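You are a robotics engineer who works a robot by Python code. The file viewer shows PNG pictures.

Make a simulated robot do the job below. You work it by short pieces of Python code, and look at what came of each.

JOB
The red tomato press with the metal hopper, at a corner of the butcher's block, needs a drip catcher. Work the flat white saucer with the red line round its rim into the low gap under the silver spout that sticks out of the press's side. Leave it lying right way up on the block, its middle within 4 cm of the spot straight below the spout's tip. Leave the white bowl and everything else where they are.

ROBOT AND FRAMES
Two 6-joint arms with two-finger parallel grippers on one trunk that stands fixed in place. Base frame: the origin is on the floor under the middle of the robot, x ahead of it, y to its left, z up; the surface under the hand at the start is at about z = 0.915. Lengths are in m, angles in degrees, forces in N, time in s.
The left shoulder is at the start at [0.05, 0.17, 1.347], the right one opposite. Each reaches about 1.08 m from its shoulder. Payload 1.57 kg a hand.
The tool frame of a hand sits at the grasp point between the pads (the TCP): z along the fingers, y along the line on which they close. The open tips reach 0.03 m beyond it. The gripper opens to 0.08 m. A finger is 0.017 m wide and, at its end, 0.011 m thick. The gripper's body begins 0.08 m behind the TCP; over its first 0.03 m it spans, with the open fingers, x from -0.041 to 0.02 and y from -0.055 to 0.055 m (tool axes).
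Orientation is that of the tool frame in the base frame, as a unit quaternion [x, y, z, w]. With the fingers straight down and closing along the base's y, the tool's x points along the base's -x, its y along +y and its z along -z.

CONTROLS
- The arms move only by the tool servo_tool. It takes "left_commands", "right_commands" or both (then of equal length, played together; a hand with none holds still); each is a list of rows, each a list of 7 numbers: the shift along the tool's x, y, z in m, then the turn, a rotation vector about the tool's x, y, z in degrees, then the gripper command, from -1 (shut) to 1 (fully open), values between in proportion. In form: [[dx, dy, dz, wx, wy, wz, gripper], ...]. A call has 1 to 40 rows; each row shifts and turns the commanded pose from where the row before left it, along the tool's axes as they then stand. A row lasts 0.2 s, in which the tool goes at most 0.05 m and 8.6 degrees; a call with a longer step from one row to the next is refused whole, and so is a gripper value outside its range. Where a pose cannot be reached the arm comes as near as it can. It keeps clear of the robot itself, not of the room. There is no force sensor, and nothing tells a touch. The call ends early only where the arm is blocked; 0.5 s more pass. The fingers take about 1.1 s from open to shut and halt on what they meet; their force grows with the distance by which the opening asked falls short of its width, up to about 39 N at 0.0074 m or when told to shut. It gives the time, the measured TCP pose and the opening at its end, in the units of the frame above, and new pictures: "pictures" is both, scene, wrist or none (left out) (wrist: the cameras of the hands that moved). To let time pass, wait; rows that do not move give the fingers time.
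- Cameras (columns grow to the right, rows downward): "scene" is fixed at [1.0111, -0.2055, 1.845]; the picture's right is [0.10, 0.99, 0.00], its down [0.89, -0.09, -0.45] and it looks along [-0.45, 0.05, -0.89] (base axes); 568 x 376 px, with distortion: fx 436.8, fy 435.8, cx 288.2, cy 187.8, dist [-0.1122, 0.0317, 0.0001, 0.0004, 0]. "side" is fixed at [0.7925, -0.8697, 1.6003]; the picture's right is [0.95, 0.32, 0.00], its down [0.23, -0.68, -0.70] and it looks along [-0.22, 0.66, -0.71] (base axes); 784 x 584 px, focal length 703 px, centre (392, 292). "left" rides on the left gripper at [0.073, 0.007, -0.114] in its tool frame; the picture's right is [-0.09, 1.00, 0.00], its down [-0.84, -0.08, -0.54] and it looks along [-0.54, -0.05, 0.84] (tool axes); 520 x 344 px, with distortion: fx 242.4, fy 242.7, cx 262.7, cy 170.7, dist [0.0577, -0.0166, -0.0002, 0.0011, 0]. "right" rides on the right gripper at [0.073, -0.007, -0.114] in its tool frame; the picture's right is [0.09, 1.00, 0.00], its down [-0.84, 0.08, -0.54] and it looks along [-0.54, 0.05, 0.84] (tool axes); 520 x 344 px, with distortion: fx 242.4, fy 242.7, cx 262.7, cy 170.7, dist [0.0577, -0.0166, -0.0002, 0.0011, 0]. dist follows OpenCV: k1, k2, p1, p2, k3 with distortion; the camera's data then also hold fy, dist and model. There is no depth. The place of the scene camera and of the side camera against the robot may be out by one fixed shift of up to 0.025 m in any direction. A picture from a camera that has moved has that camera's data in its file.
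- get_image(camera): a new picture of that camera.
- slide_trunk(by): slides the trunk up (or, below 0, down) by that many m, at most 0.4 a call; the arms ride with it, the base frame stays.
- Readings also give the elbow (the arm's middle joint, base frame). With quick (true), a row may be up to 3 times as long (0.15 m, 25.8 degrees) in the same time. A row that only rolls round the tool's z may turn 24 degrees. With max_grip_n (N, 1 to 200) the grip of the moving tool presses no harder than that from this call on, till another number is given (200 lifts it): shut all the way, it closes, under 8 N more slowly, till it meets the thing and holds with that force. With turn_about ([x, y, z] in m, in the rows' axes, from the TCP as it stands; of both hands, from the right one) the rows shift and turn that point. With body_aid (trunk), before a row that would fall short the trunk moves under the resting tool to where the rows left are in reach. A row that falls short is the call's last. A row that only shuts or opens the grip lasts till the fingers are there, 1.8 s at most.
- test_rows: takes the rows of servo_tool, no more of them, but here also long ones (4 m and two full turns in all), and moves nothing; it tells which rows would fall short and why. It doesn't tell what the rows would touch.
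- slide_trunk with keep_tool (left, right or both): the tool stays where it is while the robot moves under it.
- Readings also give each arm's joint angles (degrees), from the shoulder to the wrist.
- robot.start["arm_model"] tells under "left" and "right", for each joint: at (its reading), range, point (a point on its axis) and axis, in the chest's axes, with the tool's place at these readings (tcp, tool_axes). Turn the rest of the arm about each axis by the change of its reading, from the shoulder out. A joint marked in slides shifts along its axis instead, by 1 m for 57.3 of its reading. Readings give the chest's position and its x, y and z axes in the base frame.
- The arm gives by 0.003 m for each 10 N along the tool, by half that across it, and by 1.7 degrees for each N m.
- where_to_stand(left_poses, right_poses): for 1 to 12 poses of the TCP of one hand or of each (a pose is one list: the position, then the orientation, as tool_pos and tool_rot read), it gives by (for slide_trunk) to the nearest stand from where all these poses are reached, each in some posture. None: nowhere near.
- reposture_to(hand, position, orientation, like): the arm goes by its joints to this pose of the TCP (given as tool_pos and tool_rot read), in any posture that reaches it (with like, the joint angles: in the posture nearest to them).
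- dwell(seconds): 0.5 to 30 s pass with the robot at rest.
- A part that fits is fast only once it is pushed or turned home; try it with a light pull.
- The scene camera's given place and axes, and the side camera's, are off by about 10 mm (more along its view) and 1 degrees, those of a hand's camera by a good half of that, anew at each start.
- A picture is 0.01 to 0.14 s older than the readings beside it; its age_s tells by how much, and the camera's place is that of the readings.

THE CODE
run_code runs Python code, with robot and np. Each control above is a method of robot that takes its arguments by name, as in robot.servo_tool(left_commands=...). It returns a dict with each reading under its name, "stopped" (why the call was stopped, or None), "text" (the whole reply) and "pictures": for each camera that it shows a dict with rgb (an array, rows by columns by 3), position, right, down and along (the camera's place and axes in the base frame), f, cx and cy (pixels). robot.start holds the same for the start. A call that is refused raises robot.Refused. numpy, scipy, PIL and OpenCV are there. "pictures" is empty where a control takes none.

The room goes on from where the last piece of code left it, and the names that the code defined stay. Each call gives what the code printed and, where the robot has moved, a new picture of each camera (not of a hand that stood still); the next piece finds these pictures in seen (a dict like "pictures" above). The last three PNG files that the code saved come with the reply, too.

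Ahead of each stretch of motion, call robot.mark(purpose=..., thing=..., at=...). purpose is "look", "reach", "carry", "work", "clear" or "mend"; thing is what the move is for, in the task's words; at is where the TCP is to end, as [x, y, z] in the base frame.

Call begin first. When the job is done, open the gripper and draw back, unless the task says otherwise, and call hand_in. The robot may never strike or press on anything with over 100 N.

Request:
begin()

```text
The code runs in /workdir/runs/start0.
time_s: 0.0
left_tool_pos: [0.7934, 0.1703, 1.1254]
left_tool_rot: [0.0, 1.0, 0.0, 0.001]
left_width: 0.0797
left_joint angles: [0.0, 0.0, 8.9, 10.7, 0.0, -90.0, 0.0]
left_elbow: [0.6909, 0.1713, 1.3459]
right_tool_pos: [0.5253, -0.4442, 1.1243]
right_tool_rot: [-0.001, 1.0, 0.0, -0.001]
right_width: 0.08
right_joint angles: [29.9, 0.0, 3.8, 4.7, 0.0, -89.9, -29.9]
right_elbow: [0.4386, -0.3958, 1.3447]
trunk travel left (down, up): [-0.852, 0.118]
chest position: [0.0015, -0.0006, 1.3459]
chest axes: [[1.0, 0.0002, -0.0006], [-0.0002, 1.0, 0.0004], [0.0006, -0.0004, 1.0]]
at 0 s; pictures: scene, right, left, side
```

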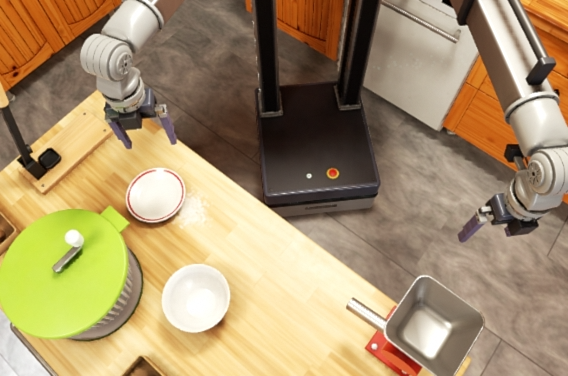

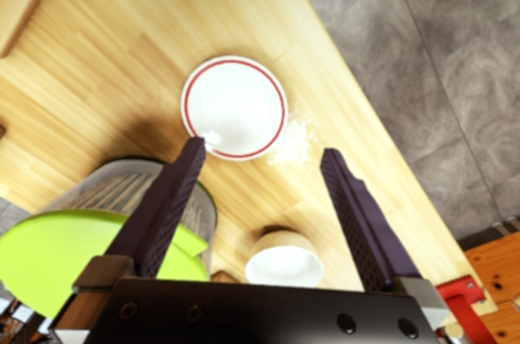

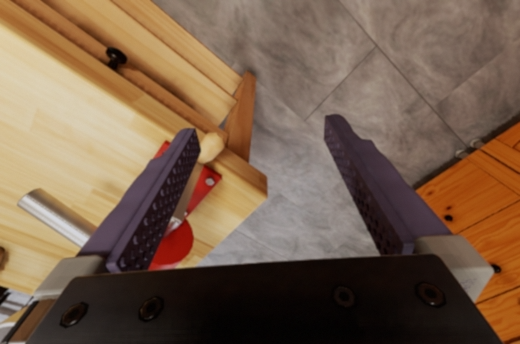

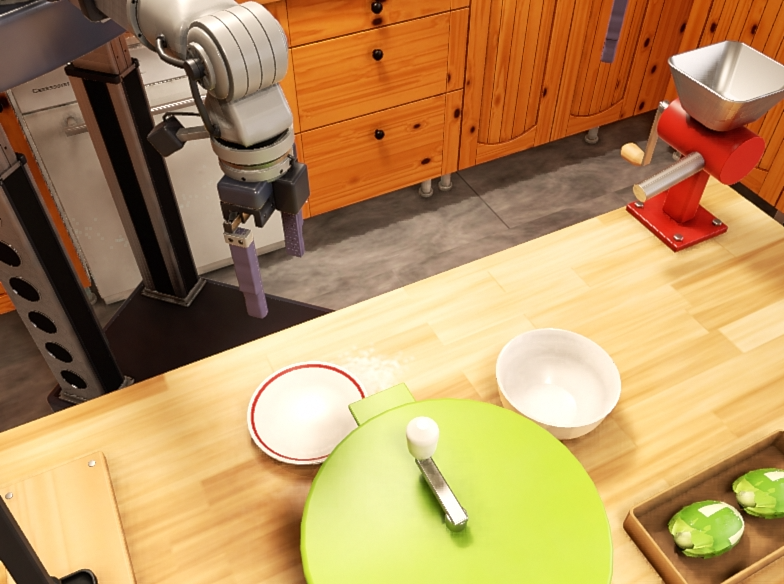

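```python
import numpy as np, cv2
from PIL import Image
S=robot.start
print(S.keys())
for k,p in S['pictures'].items():
    print(k,{a:(b if a!='rgb' else b.shape) for a,b in p.items()})
print(S['arm_model'])
def crop(p,x0,y0,x1,y1,s,name):
    im=Image.fromarray(p['rgb'][y0:y1,x0:x1]).resize(((x1-x0)*s,(y1-y0)*s),Image.LANCZOS)
    im.save(name)
P0=S['pictures']
crop(P0['scene'],0,0,568,376,3,'a.png')
crop(P0['side'],560,0,784,280,5,'b.png')
crop(P0['right'],0,0,520,344,3,'c.png')
```

```text
dict_keys(['stopped', 'text', 'time_s', 'left_tool_pos', 'left_tool_rot', 'left_width', 'left_joint angles', 'left_elbow', 'right_tool_pos', 'right_tool_rot', 'right_width', 'right_joint angles', 'right_elbow', 'trunk travel left (down, up)', 'chest position', 'chest axes', 'pictures', 'arm_model'])
scene {'position': array([ 1.0111, -0.2055,  1.845 ]), 'right': array([0.104 , 0.9946, 0.    ]), 'down': array([ 0.8871, -0.0928, -0.4522]), 'along': array([-0.4498,  0.047 , -0.8919]), 'f': 436.8, 'cx': 288.2, 'cy': 187.8, 'fy': 435.8, 'dist': array([-1.122e-01,  3.170e-02,  1.000e-04,  4.000e-04,  0.000e+00]), 'model': 'radial', 'age_s': 0.032, 'rgb': (376, 568, 3)}
right {'position': array([ 0.4544, -0.4516,  1.2393]), 'right': array([-9.240e-02,  9.957e-01, -6.000e-04]), 'down': array([0.8365, 0.078 , 0.5424]), 'along': array([ 0.5401,  0.0497, -0.8401]), 'f': 242.4, 'cx': 262.7, 'cy': 170.7, 'fy': 242.7, 'dist': array([ 0.0577, -0.0166, -0.0002,  0.0011,  0.    ]), 'model': 'radial', 'age_s': 0.026, 'rgb': (344, 520, 3)}
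left {'position': array([0.7203, 0.1747, 1.2393]), 'right': array([ 9.180e-02,  9.958e-01, -8.000e-04]), 'down': array([ 0.8376, -0.0768,  0.541 ]), 'along': array([ 0.5387, -0.0504, -0.8411]), 'f': 242.4, 'cx': 262.7, 'cy': 170.7, 'fy': 242.7, 'dist': array([ 0.0577, -0.0166, -0.0002,  0.0011,  0.    ]), 'model': 'radial', 'age_s': 0.016, 'rgb': (344, 520, 3)}
side {'position': array([ 0.7925, -0.8697,  1.6003]), 'right': array([0.9478, 0.3188, 0.    ]), 'down': array([ 0.2279, -0.6774, -0.6994]), 'along': array([-0.223 ,  0.6629, -0.7147]), 'f': 703.3, 'cx': 392.0, 'cy': 292.0, 'age_s': 0.036, 'rgb': (584, 784, 3)}
{'left': {'at': [0.0, 0.0, 8.89, 10.74, 0.0, -90.0, 0.0], 'range': [[-107.0, 107.0], [0.0, 0.0], [0.0, 14.0], [0.0, 14.0], [-164.0, 164.0], [-115.0, 115.0], [-172.0, 172.0]], 'point': [[0.0493, 0.1705, -0.1094], [0.0492, 0.1705, 0.0006], [0.4843, 0.1705, 0.0009], [0.6918, 0.1705, 0.001], [0.6918, 0.1705, 0.001], [0.7918, 0.1705, 0.0011], [0.7918, 0.1705, -0.0639]], 'axis': [[-0.0006, 0.0004, 1.0], [0.0, 0.0, 0.0], [1.0, 0.0, 0.0006], [1.0, 0.0, 0.0006], [-1.0, 0.0, -0.0006], [0.0, -1.0, 0.0003], [-0.0005, 0.0003, 1.0]], 'slides': [False, False, True, True, False, False, False], 'tcp': [0.7919, 0.1704, -0.2189], 'tool_axes': [[-1.0, 0.0, -0.0005], [0.0, 1.0, -0.0003], [0.0005, -0.0003, -1.0]]}, 'right': {'at': [29.89, 0.0, 3.84, 4.69, 0.0, -89.95, -29.91], 'range': [[-107.0, 107.0], [0.0, 0.0], [0.0, 14.0], [0.0, 14.0], [-164.0, 164.0], [-115.0, 115.0], [-172.0, 172.0]], 'point': [[0.0493, -0.1695, -0.1092], [0.0492, -0.1695, 0.0008], [0.3501, -0.3424, 0.001], [0.4384, -0.3932, 0.0011], [0.4384, -0.3932, 0.0011], [0.5251, -0.443, 0.0012], [0.5252, -0.4431, -0.0638]], 'axis': [[0.0006, -0.0004, -1.0], [0.0, 0.0, 0.0], [0.867, -0.4984, 0.0007], [0.867, -0.4984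, 0.0007], [0.867, -0.4984, 0.0007], [-0.4984, -0.867, 0.0], [0.0014, -0.0008, -1.0]], 'slides': [False, False, True, True, False, False, False], 'tcp': [0.5254, -0.4432, -0.2188], 'tool_axes': [[-1.0, -0.0002, -0.0014], [-0.0003, 1.0, -0.0008], [0.0014, -0.0008, -1.0]]}}
at 0 s; pictures: a.png, b.png, c.png
```

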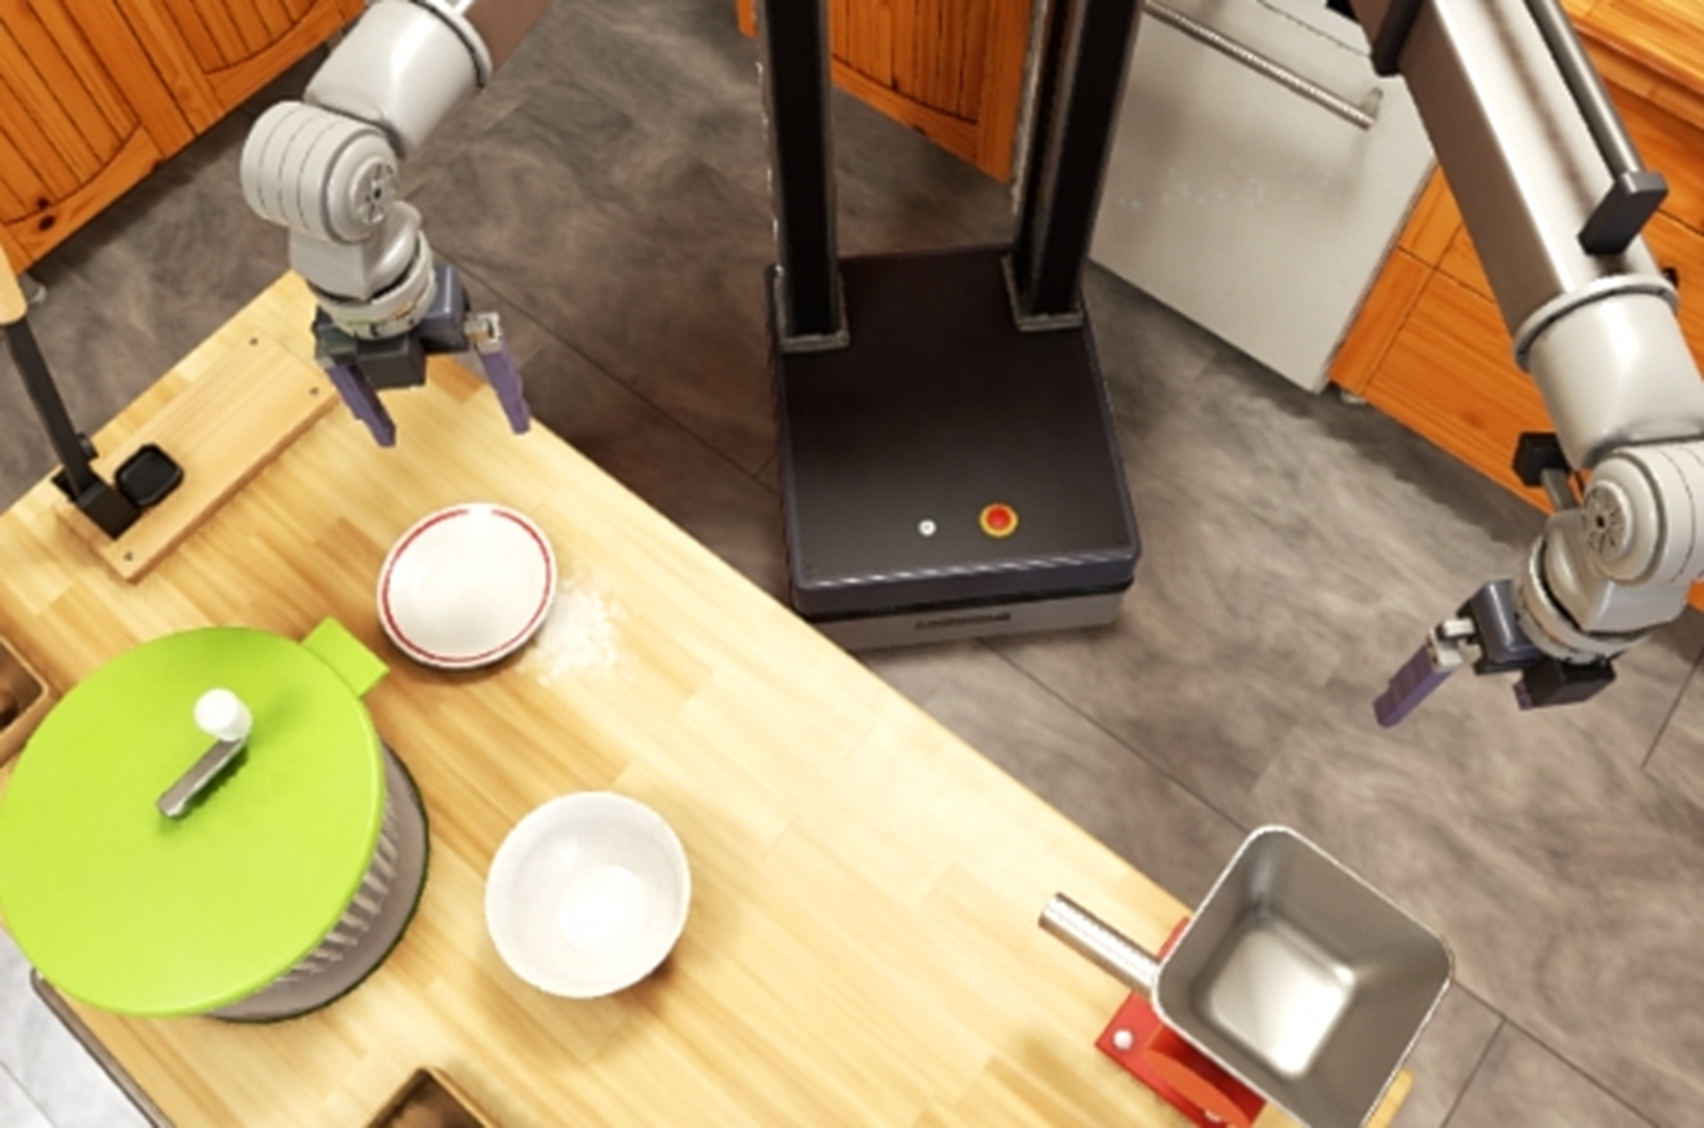

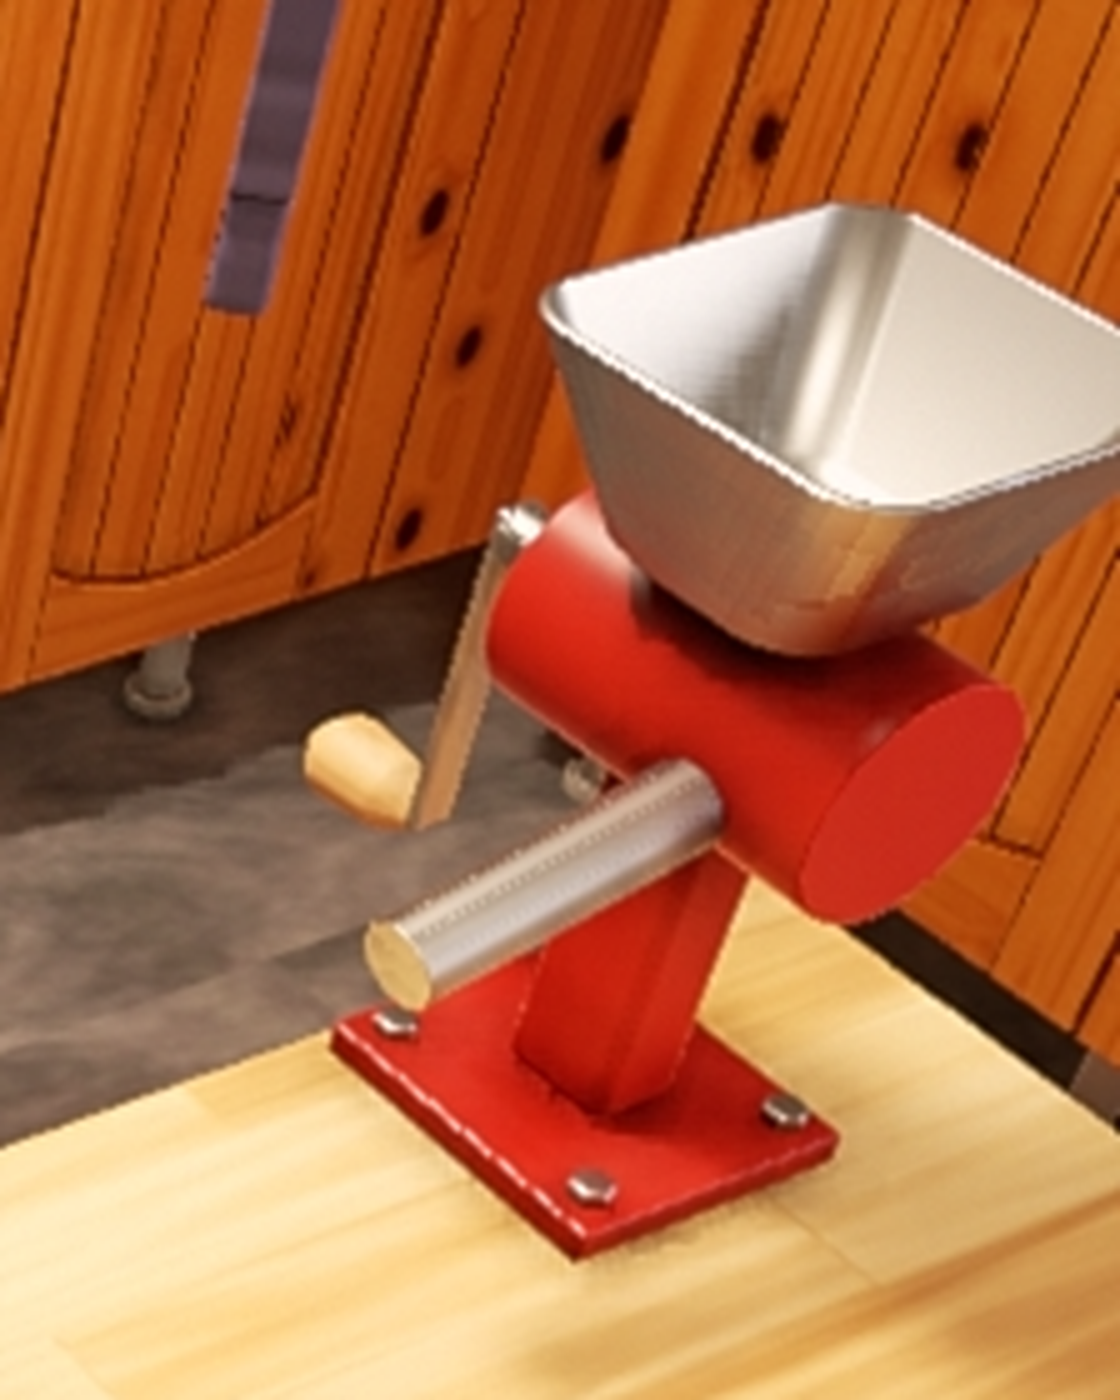

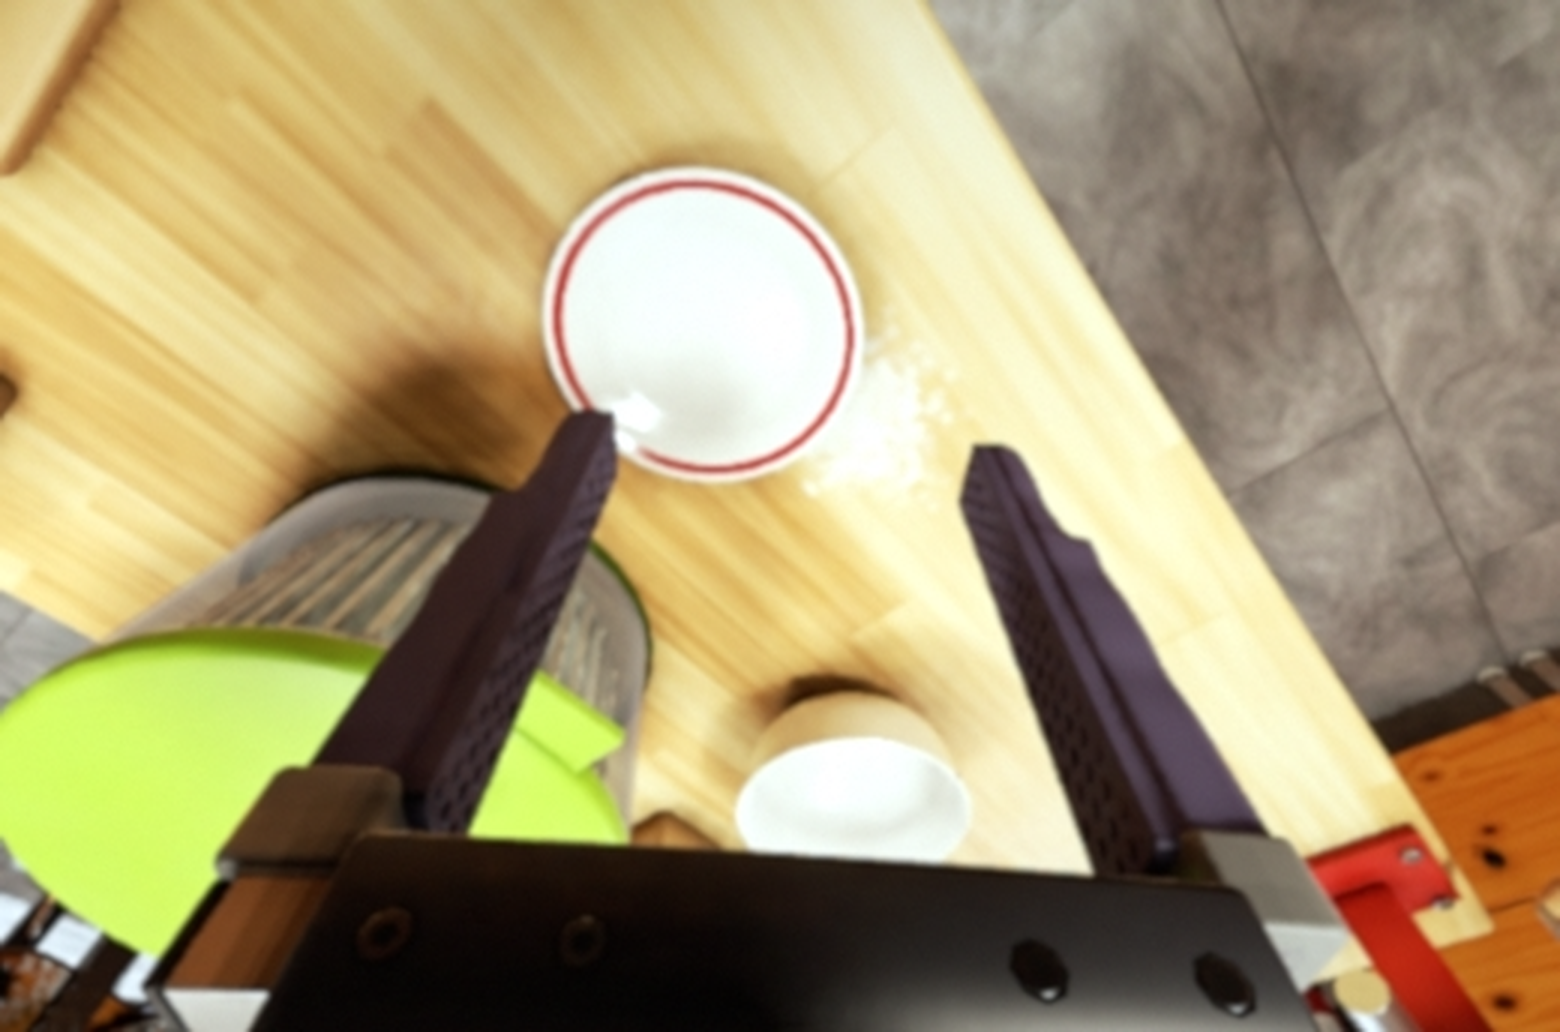

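```python
from scipy.spatial.transform import Rotation as Rot
from scipy.optimize import least_squares
def Kd(p):
    K=np.array([[p['f'],0,p['cx']],[0,p.get('fy',p['f']),p['cy']],[0,0,1.]])
    d=np.array(p.get('dist',np.zeros(5)),float)
    return K,d
def camR(p):
    R=np.stack([p['right'],p['down'],p['along']],1).astype(float)
    u,s,vt=np.linalg.svd(R); return u@vt
def ray(p,uv):
    K,d=Kd(p)
    uv=np.array(uv,float).reshape(-1,1,2)
    n=cv2.undistortPointsIter(uv,K,d,None,None,(3,100,1e-9)).reshape(-1,2)
    v=np.c_[n,np.ones(len(n))]@camR(p).T
    return v/np.linalg.norm(v,axis=1,keepdims=True)
def onz(p,uv,z):
    v=ray(p,uv); o=np.array(p['position'])
    return o+v*((z-o[2])/v[:,2:3])
def proj(p,X):
    K,d=Kd(p)
    X=np.array(X,float).reshape(-1,3)
    c=(X-p['position'])@camR(p)
    return cv2.projectPoints(c,np.zeros(3),np.zeros(3),K,d)[0].reshape(-1,2)
def tri(obs):
    A=np.zeros((3,3));b=np.zeros(3)
    for p,uv in obs:
        v=ray(p,uv)[0];M=np.eye(3)-np.outer(v,v);A+=M;b+=M@p['position']
    X=np.linalg.solve(A,b)
    return X,[np.round(proj(p,X)[0]-uv,1) for p,uv in obs]
from PIL import ImageDraw
def zoom(p,x0,y0,x1,y1,s,name,pts=None,grid=10):
    im=Image.fromarray(p['rgb'][y0:y1,x0:x1]).resize(((x1-x0)*s,(y1-y0)*s),Image.BICUBIC)
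    d=ImageDraw.Draw(im)
    if grid:
        for x in range((x0//grid+1)*grid,x1,grid):
            X=(x-x0+.5)*s; d.line([X,0,X,8],fill=(0,0,255)); d.text((X+2,8),str(x),fill=(0,0,255))
        for y in range((y0//grid+1)*grid,y1,grid):
            Y=(y-y0+.5)*s; d.line([0,Y,8,Y],fill=(0,0,255)); d.text((10,Y-4),str(y),fill=(0,0,255))
    if pts is not None:
        for u,v in pts:
            X=(u-x0+.5)*s;Y=(v-y0+.5)*s
            d.ellipse([X-1.5,Y-1.5,X+1.5,Y+1.5],fill=(0,0,255))
    im.save(name)
np.set_printoptions(precision=4,suppress=True,linewidth=160)
zoom(P0['side'],230,335,420,485,7,'a.png')
zoom(P0['scene'],110,150,220,240,10,'b.png')
zoom(P0['left'],0,40,300,300,5,'c.png',grid=20)
```

```text
at 0 s; pictures: a.png, b.png, c.png
```

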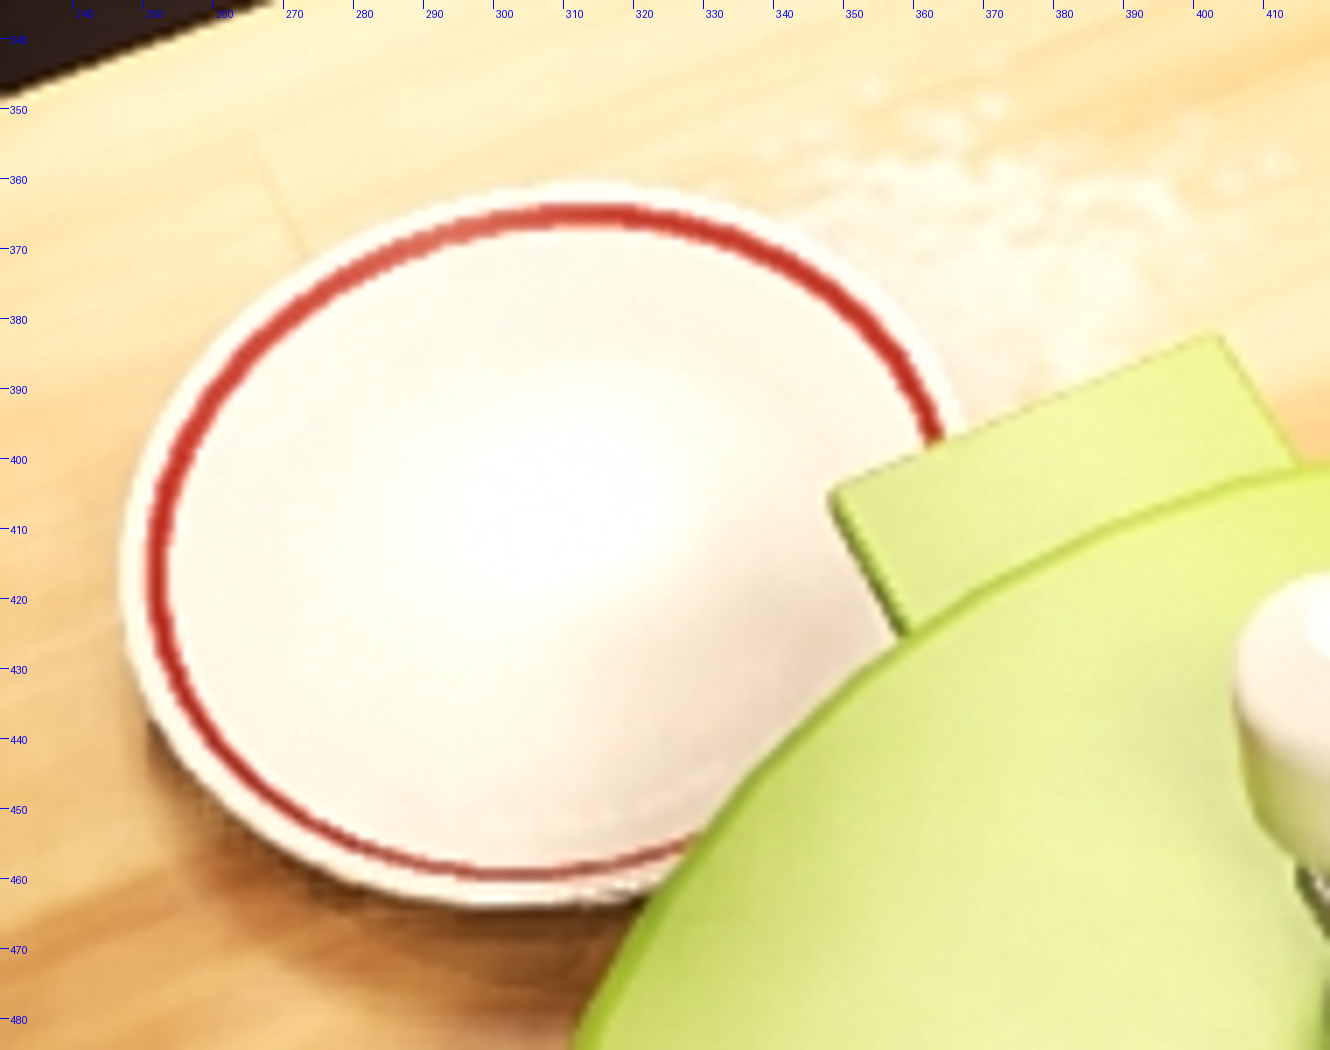

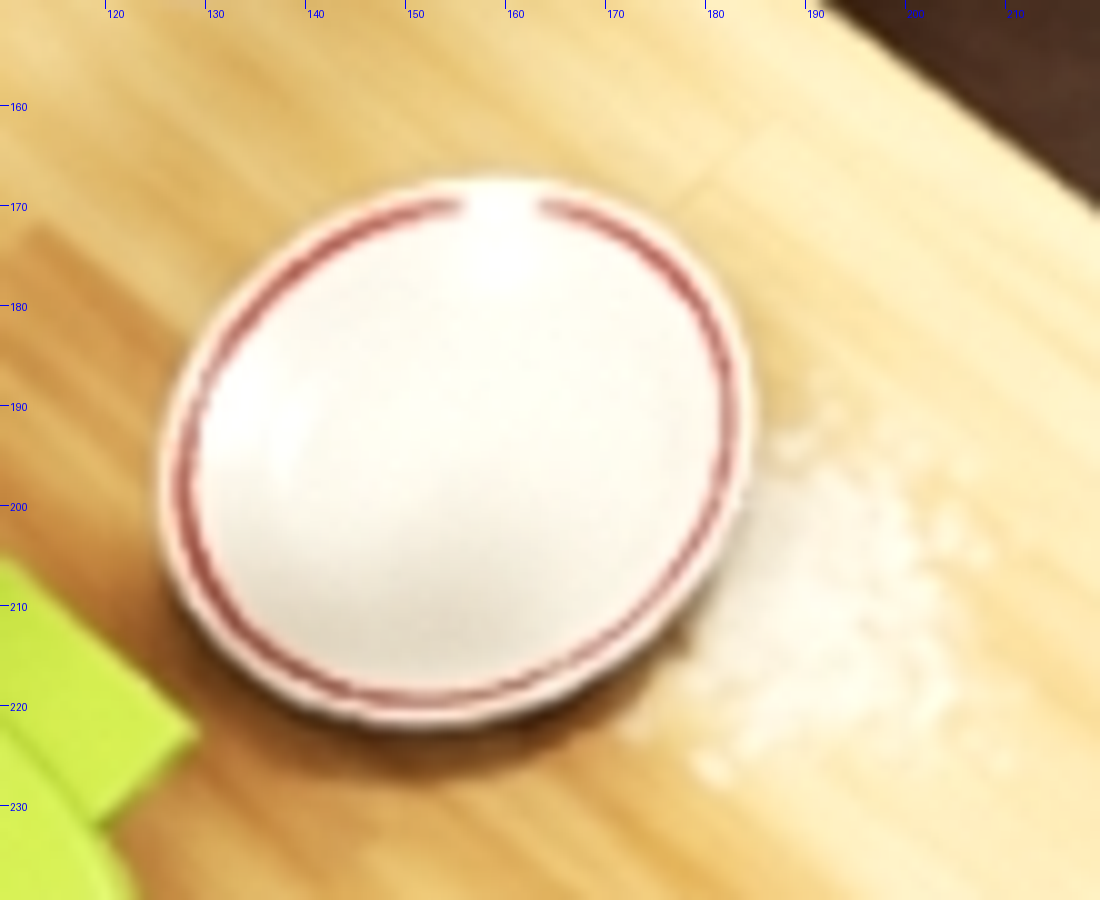

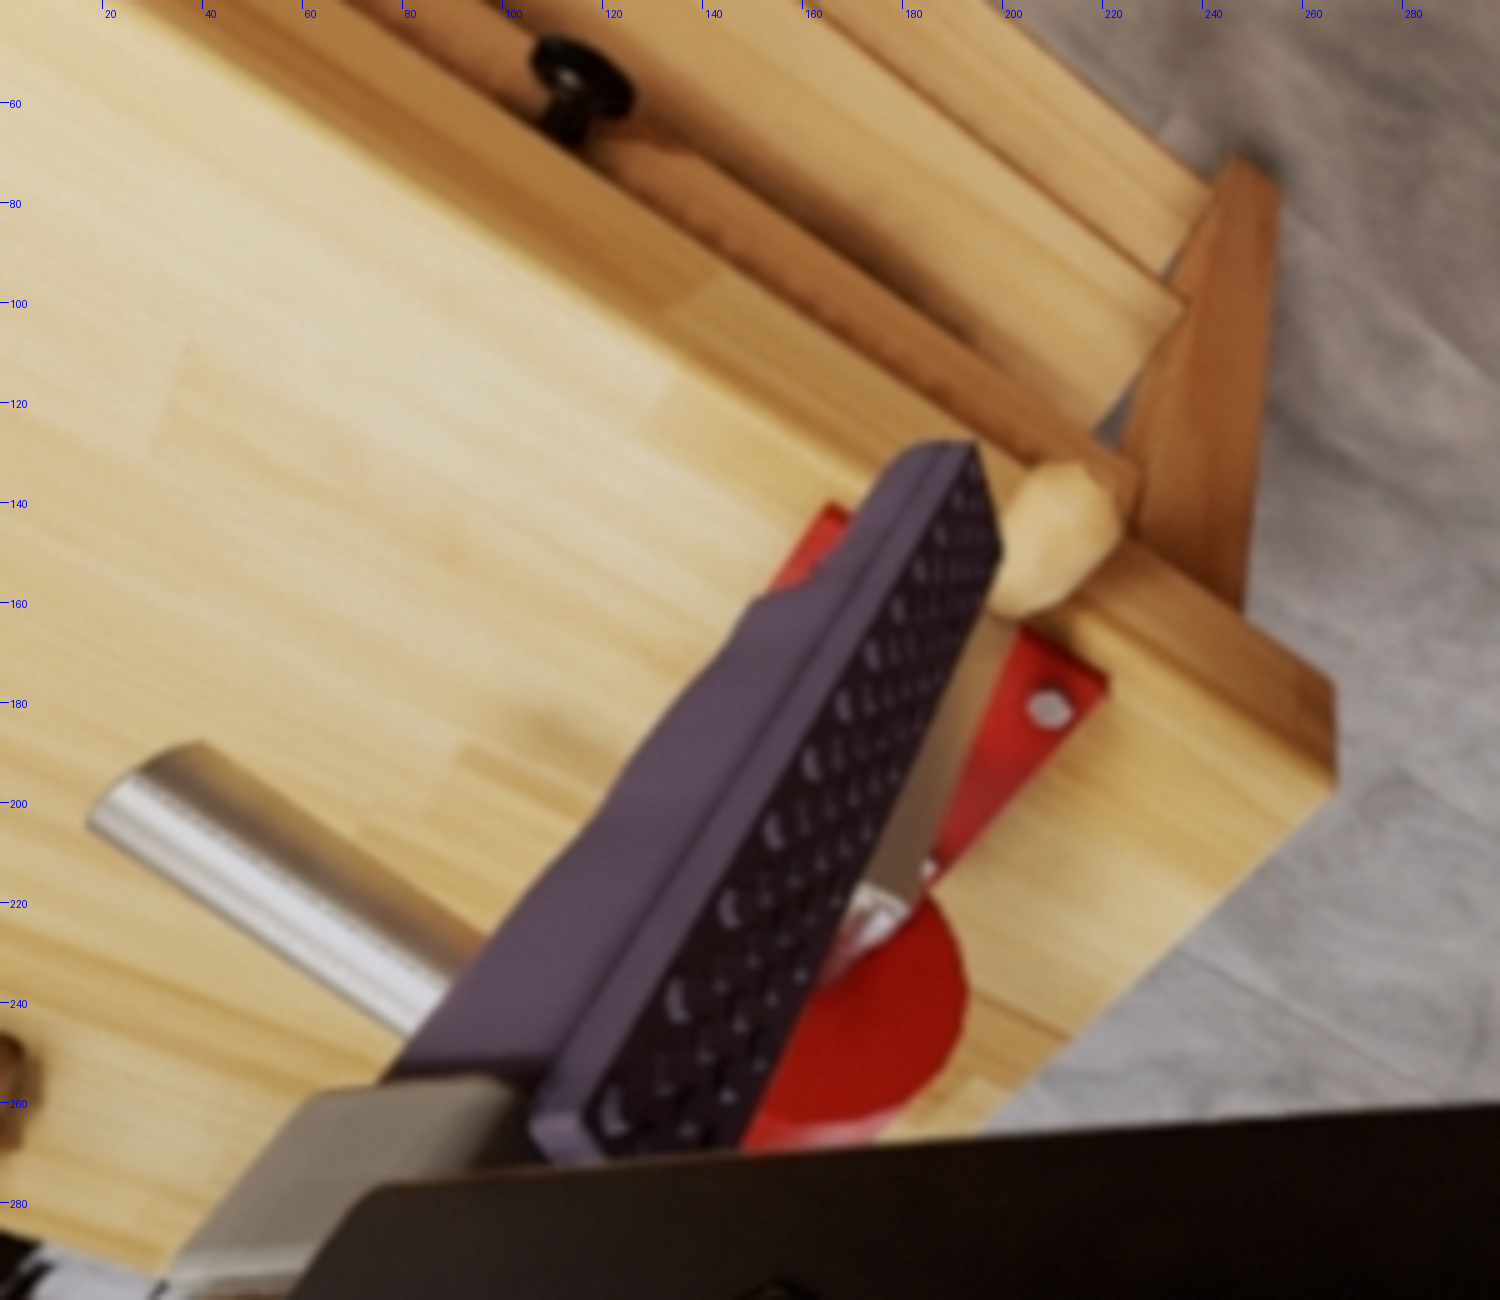

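```python
zoom(P0['side'],610,90,784,260,8,'a.png')
zoom(P0['scene'],335,265,495,376,9,'b.png')
zoom(P0['right'],410,250,520,344,10,'c.png')
```

```text
at 0 s; pictures: a.png, b.png, c.png
```

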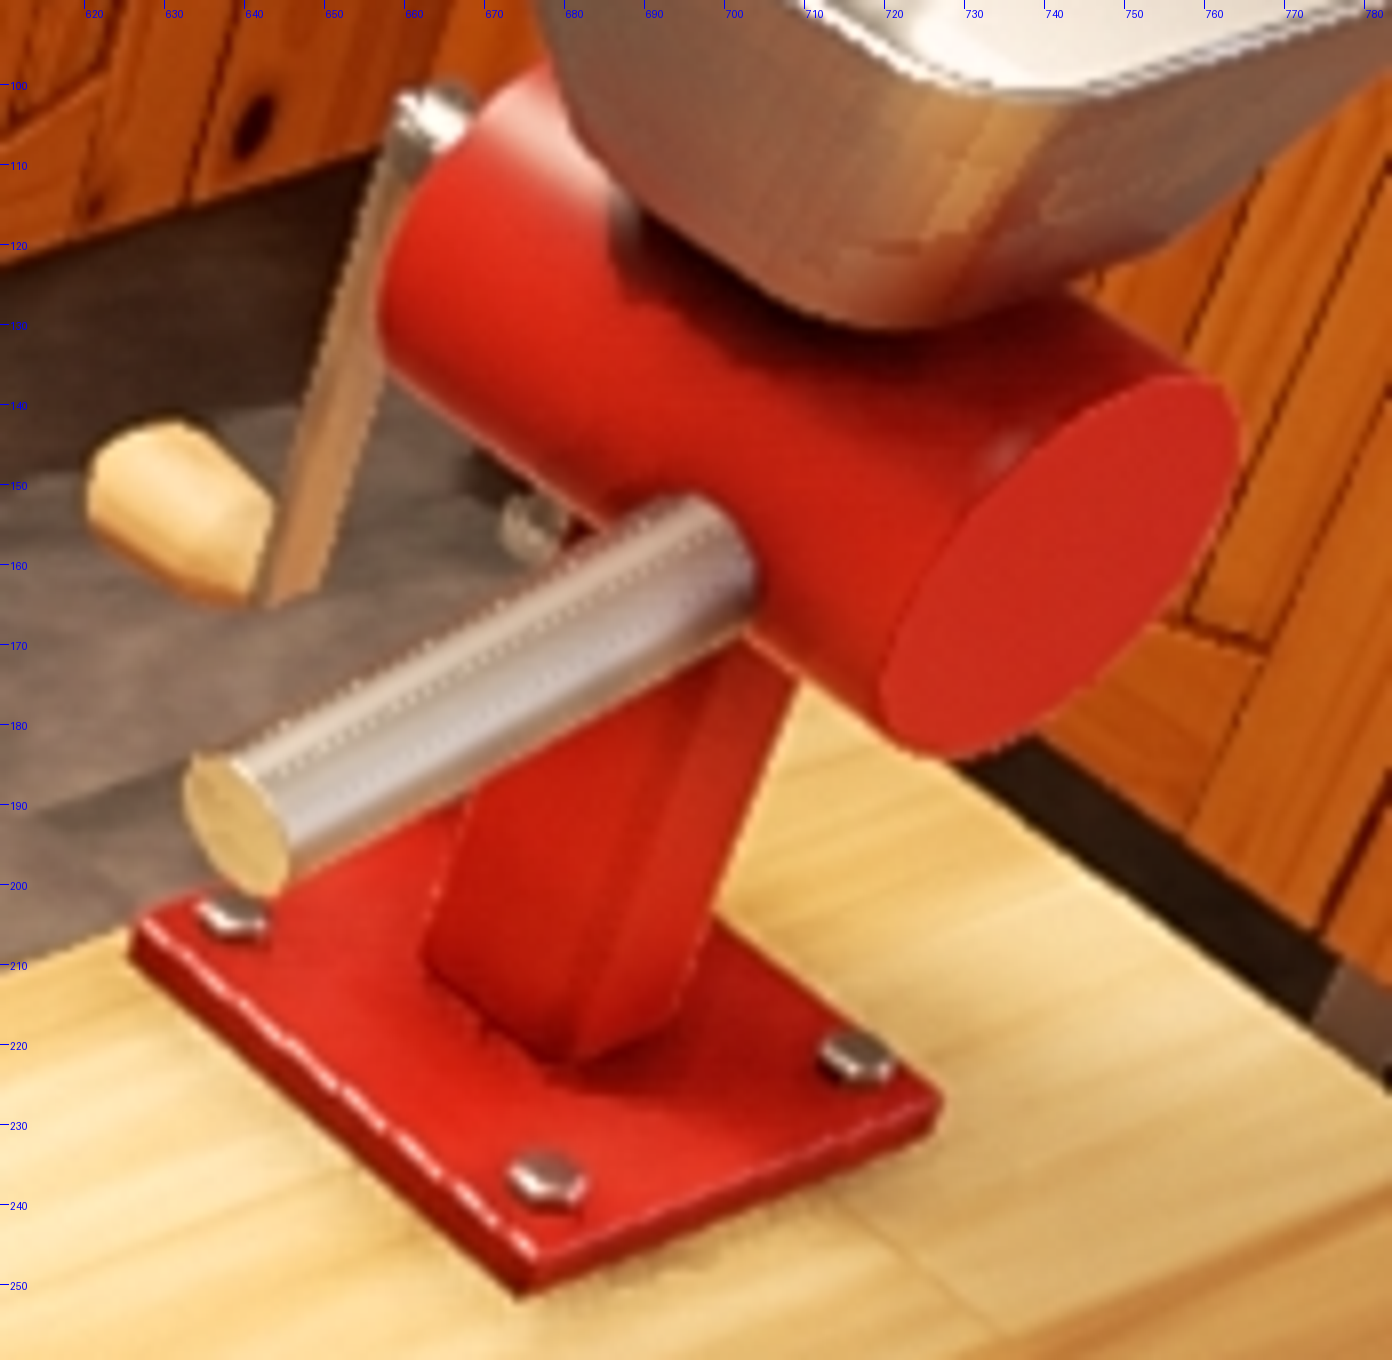

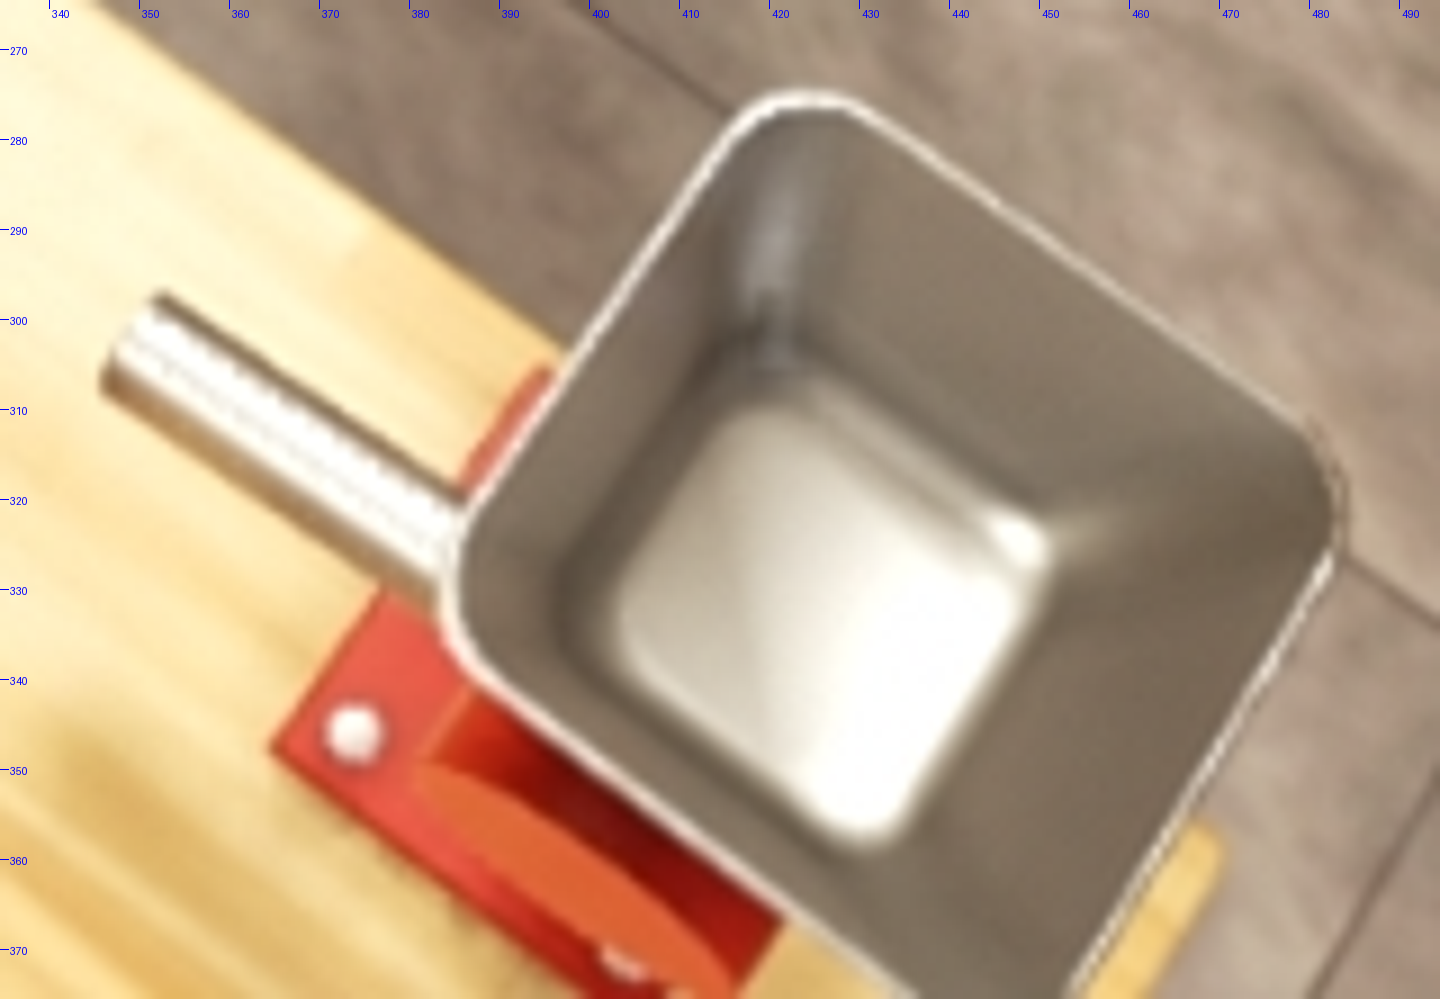

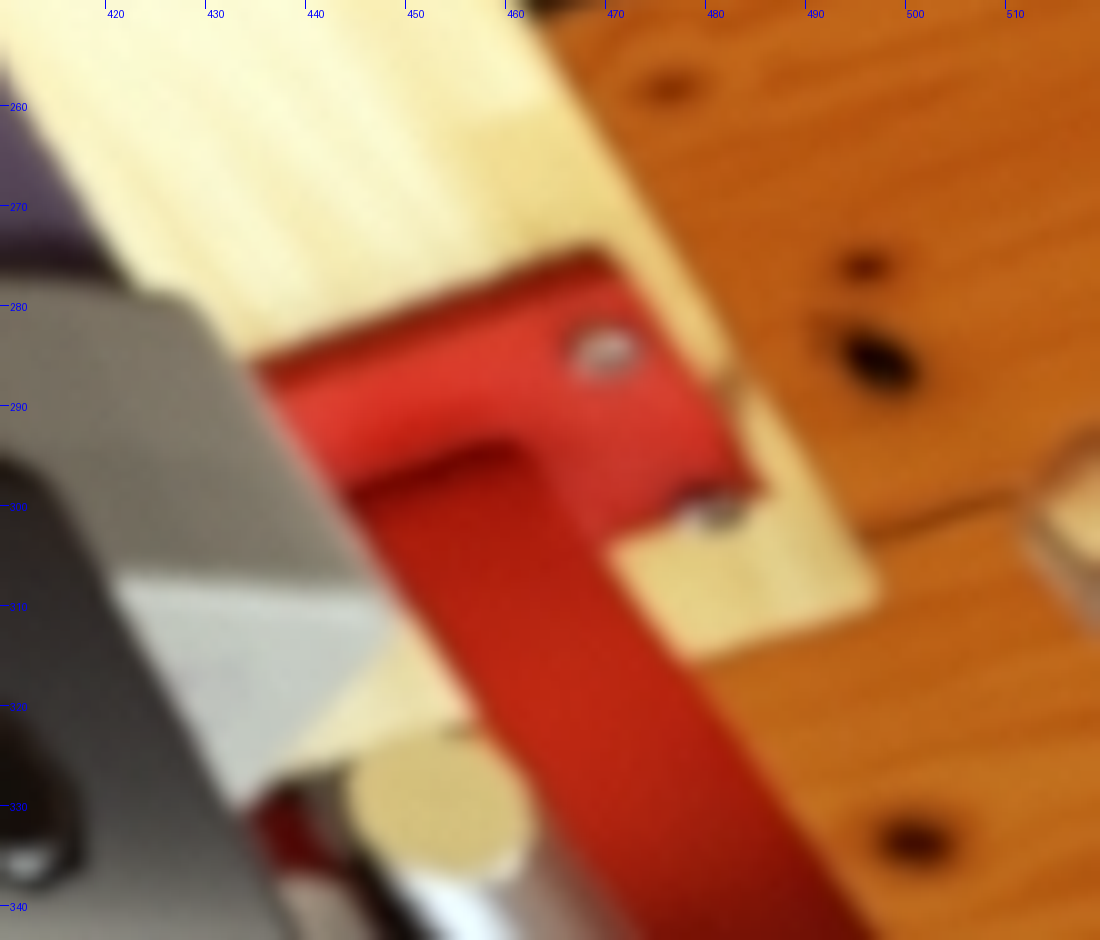

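```python
def toolR(q): return Rot.from_quat(q).as_matrix()
def tips(pos,q,w):
    R=toolR(q); out=[]
    for s in (-1,1):
        for x in (-.0085,.0085):
            for y in (w/2,w/2+.011):
                out.append(np.array(pos)+R@np.array([x,s*y,.03]))
    return np.array(out)
TR=tips(S['right_tool_pos'],S['right_tool_rot'],.08);TL=tips(S['left_tool_pos'],S['left_tool_rot'],.08)
zoom(P0['side'],210,190,340,330,8,'a.png',pts=proj(P0['side'],TR))
zoom(P0['scene'],95,90,195,165,11,'b.png',pts=proj(P0['scene'],TR))
zoom(P0['scene'],445,185,545,260,11,'c.png',pts=proj(P0['scene'],TL))
print(proj(P0['side'],TR),proj(P0['side'],TL),proj(P0['scene'],TR),proj(P0['scene'],TL),proj(P0['right'],TR),proj(P0['left'],TL),sep='\n')
```

```text
[[264.5878 327.2349]
 [259.5225 335.4752]
 [248.5815 323.0251]
 [243.3705 331.1737]
 [298.3714 272.2748]
 [302.6353 265.3382]
 [283.3531 268.6515]
 [287.7437 261.7859]]
[[617.6519  70.2426]
 [616.8424  73.8149]
 [605.7617  68.427 ]
 [604.8701  71.973 ]
 [623.2086  45.7205]
 [623.9301  42.5367]
 [611.8835  44.0809]
 [612.6784  40.9193]]
[[126.9762 159.2347]
 [121.6487 159.7585]
 [127.5193 152.1228]
 [122.2374 152.6446]
 [165.9702 155.4428]
 [171.3601 154.9247]
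 [166.1754 148.3521]
 [171.5181 147.8378]]
[[460.051  254.9513]
 [454.3152 255.6281]
 [457.5972 246.1705]
 [451.906  246.826 ]
 [500.9718 250.0387]
 [506.4862 249.3658]
 [498.21   241.4183]
 [503.6841 240.7682]]
[[203.5211 148.6574]
 [186.7993 147.2798]
 [202.3163 124.7862]
 [184.5475 123.1865]
 [320.9631 158.0637]
 [336.8507 159.2999]
 [326.8557 135.3274]
 [343.6993 136.6628]]
[[209.5439 161.9166]
 [193.7541 163.1563]
 [203.9999 139.4291]
 [187.2803 140.7792]
 [326.9954 152.4966]
 [343.8235 151.1193]
 [328.442  128.7882]
 [346.3156 127.177 ]]
at 0 s; pictures: a.png, b.png, c.png
```

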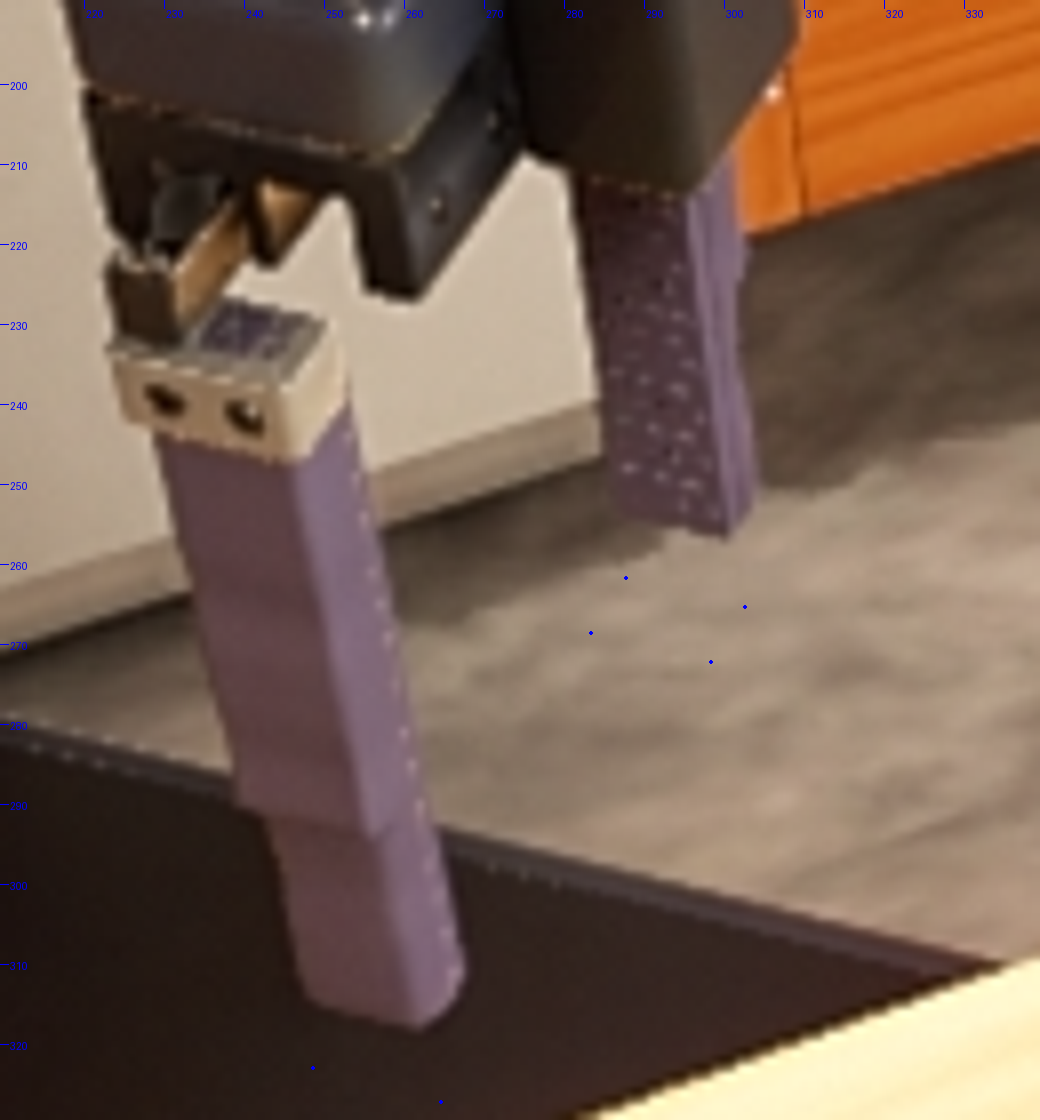

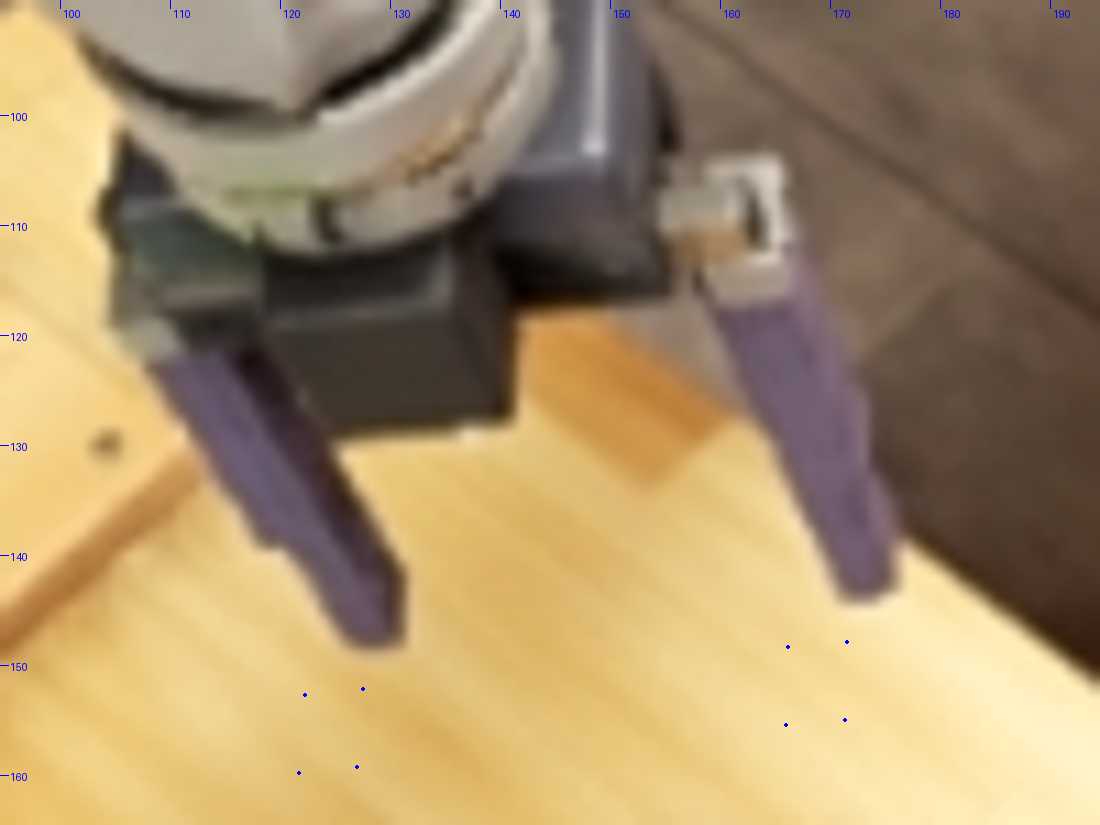

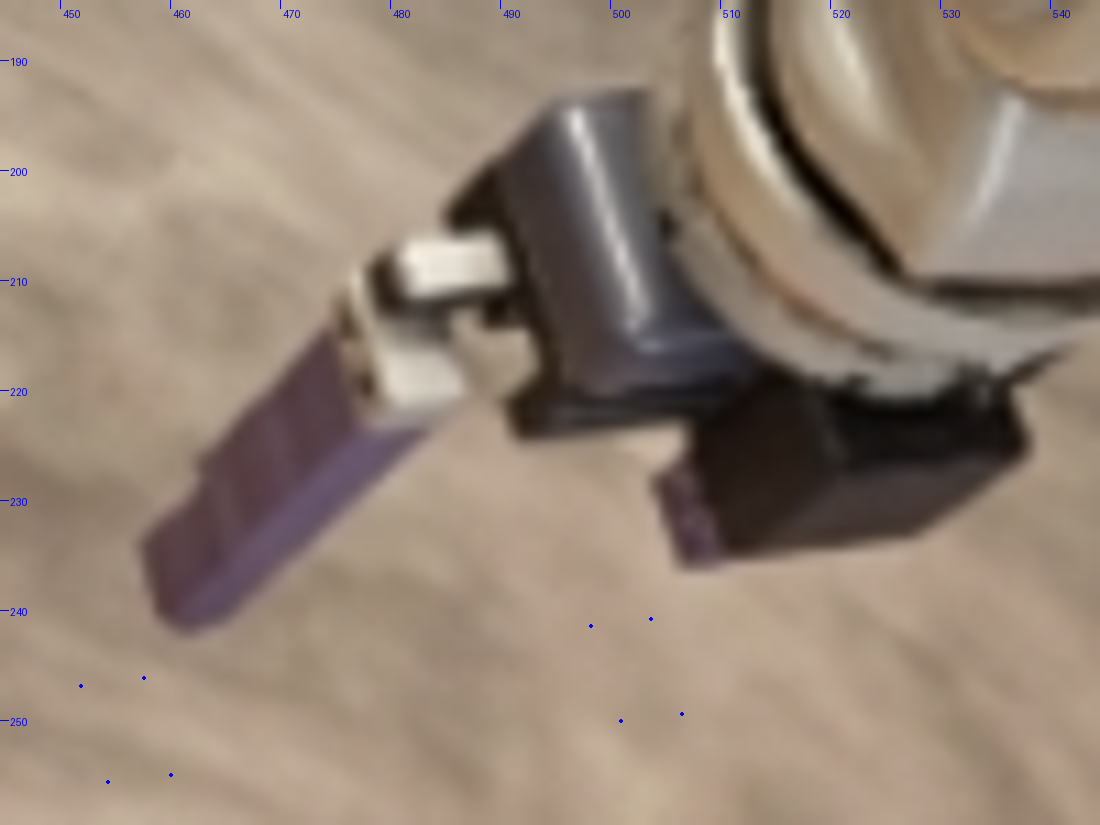

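```python
zoom(P0['side'],580,0,660,90,11,'a.png',pts=proj(P0['side'],TL))
zoom(P0['right'],165,110,375,200,7,'b.png',pts=proj(P0['right'],TR))
zoom(P0['left'],160,100,375,190,7,'c.png',pts=proj(P0['left'],TL))
```

```text
at 0 s; pictures: a.png, b.png, c.png
```

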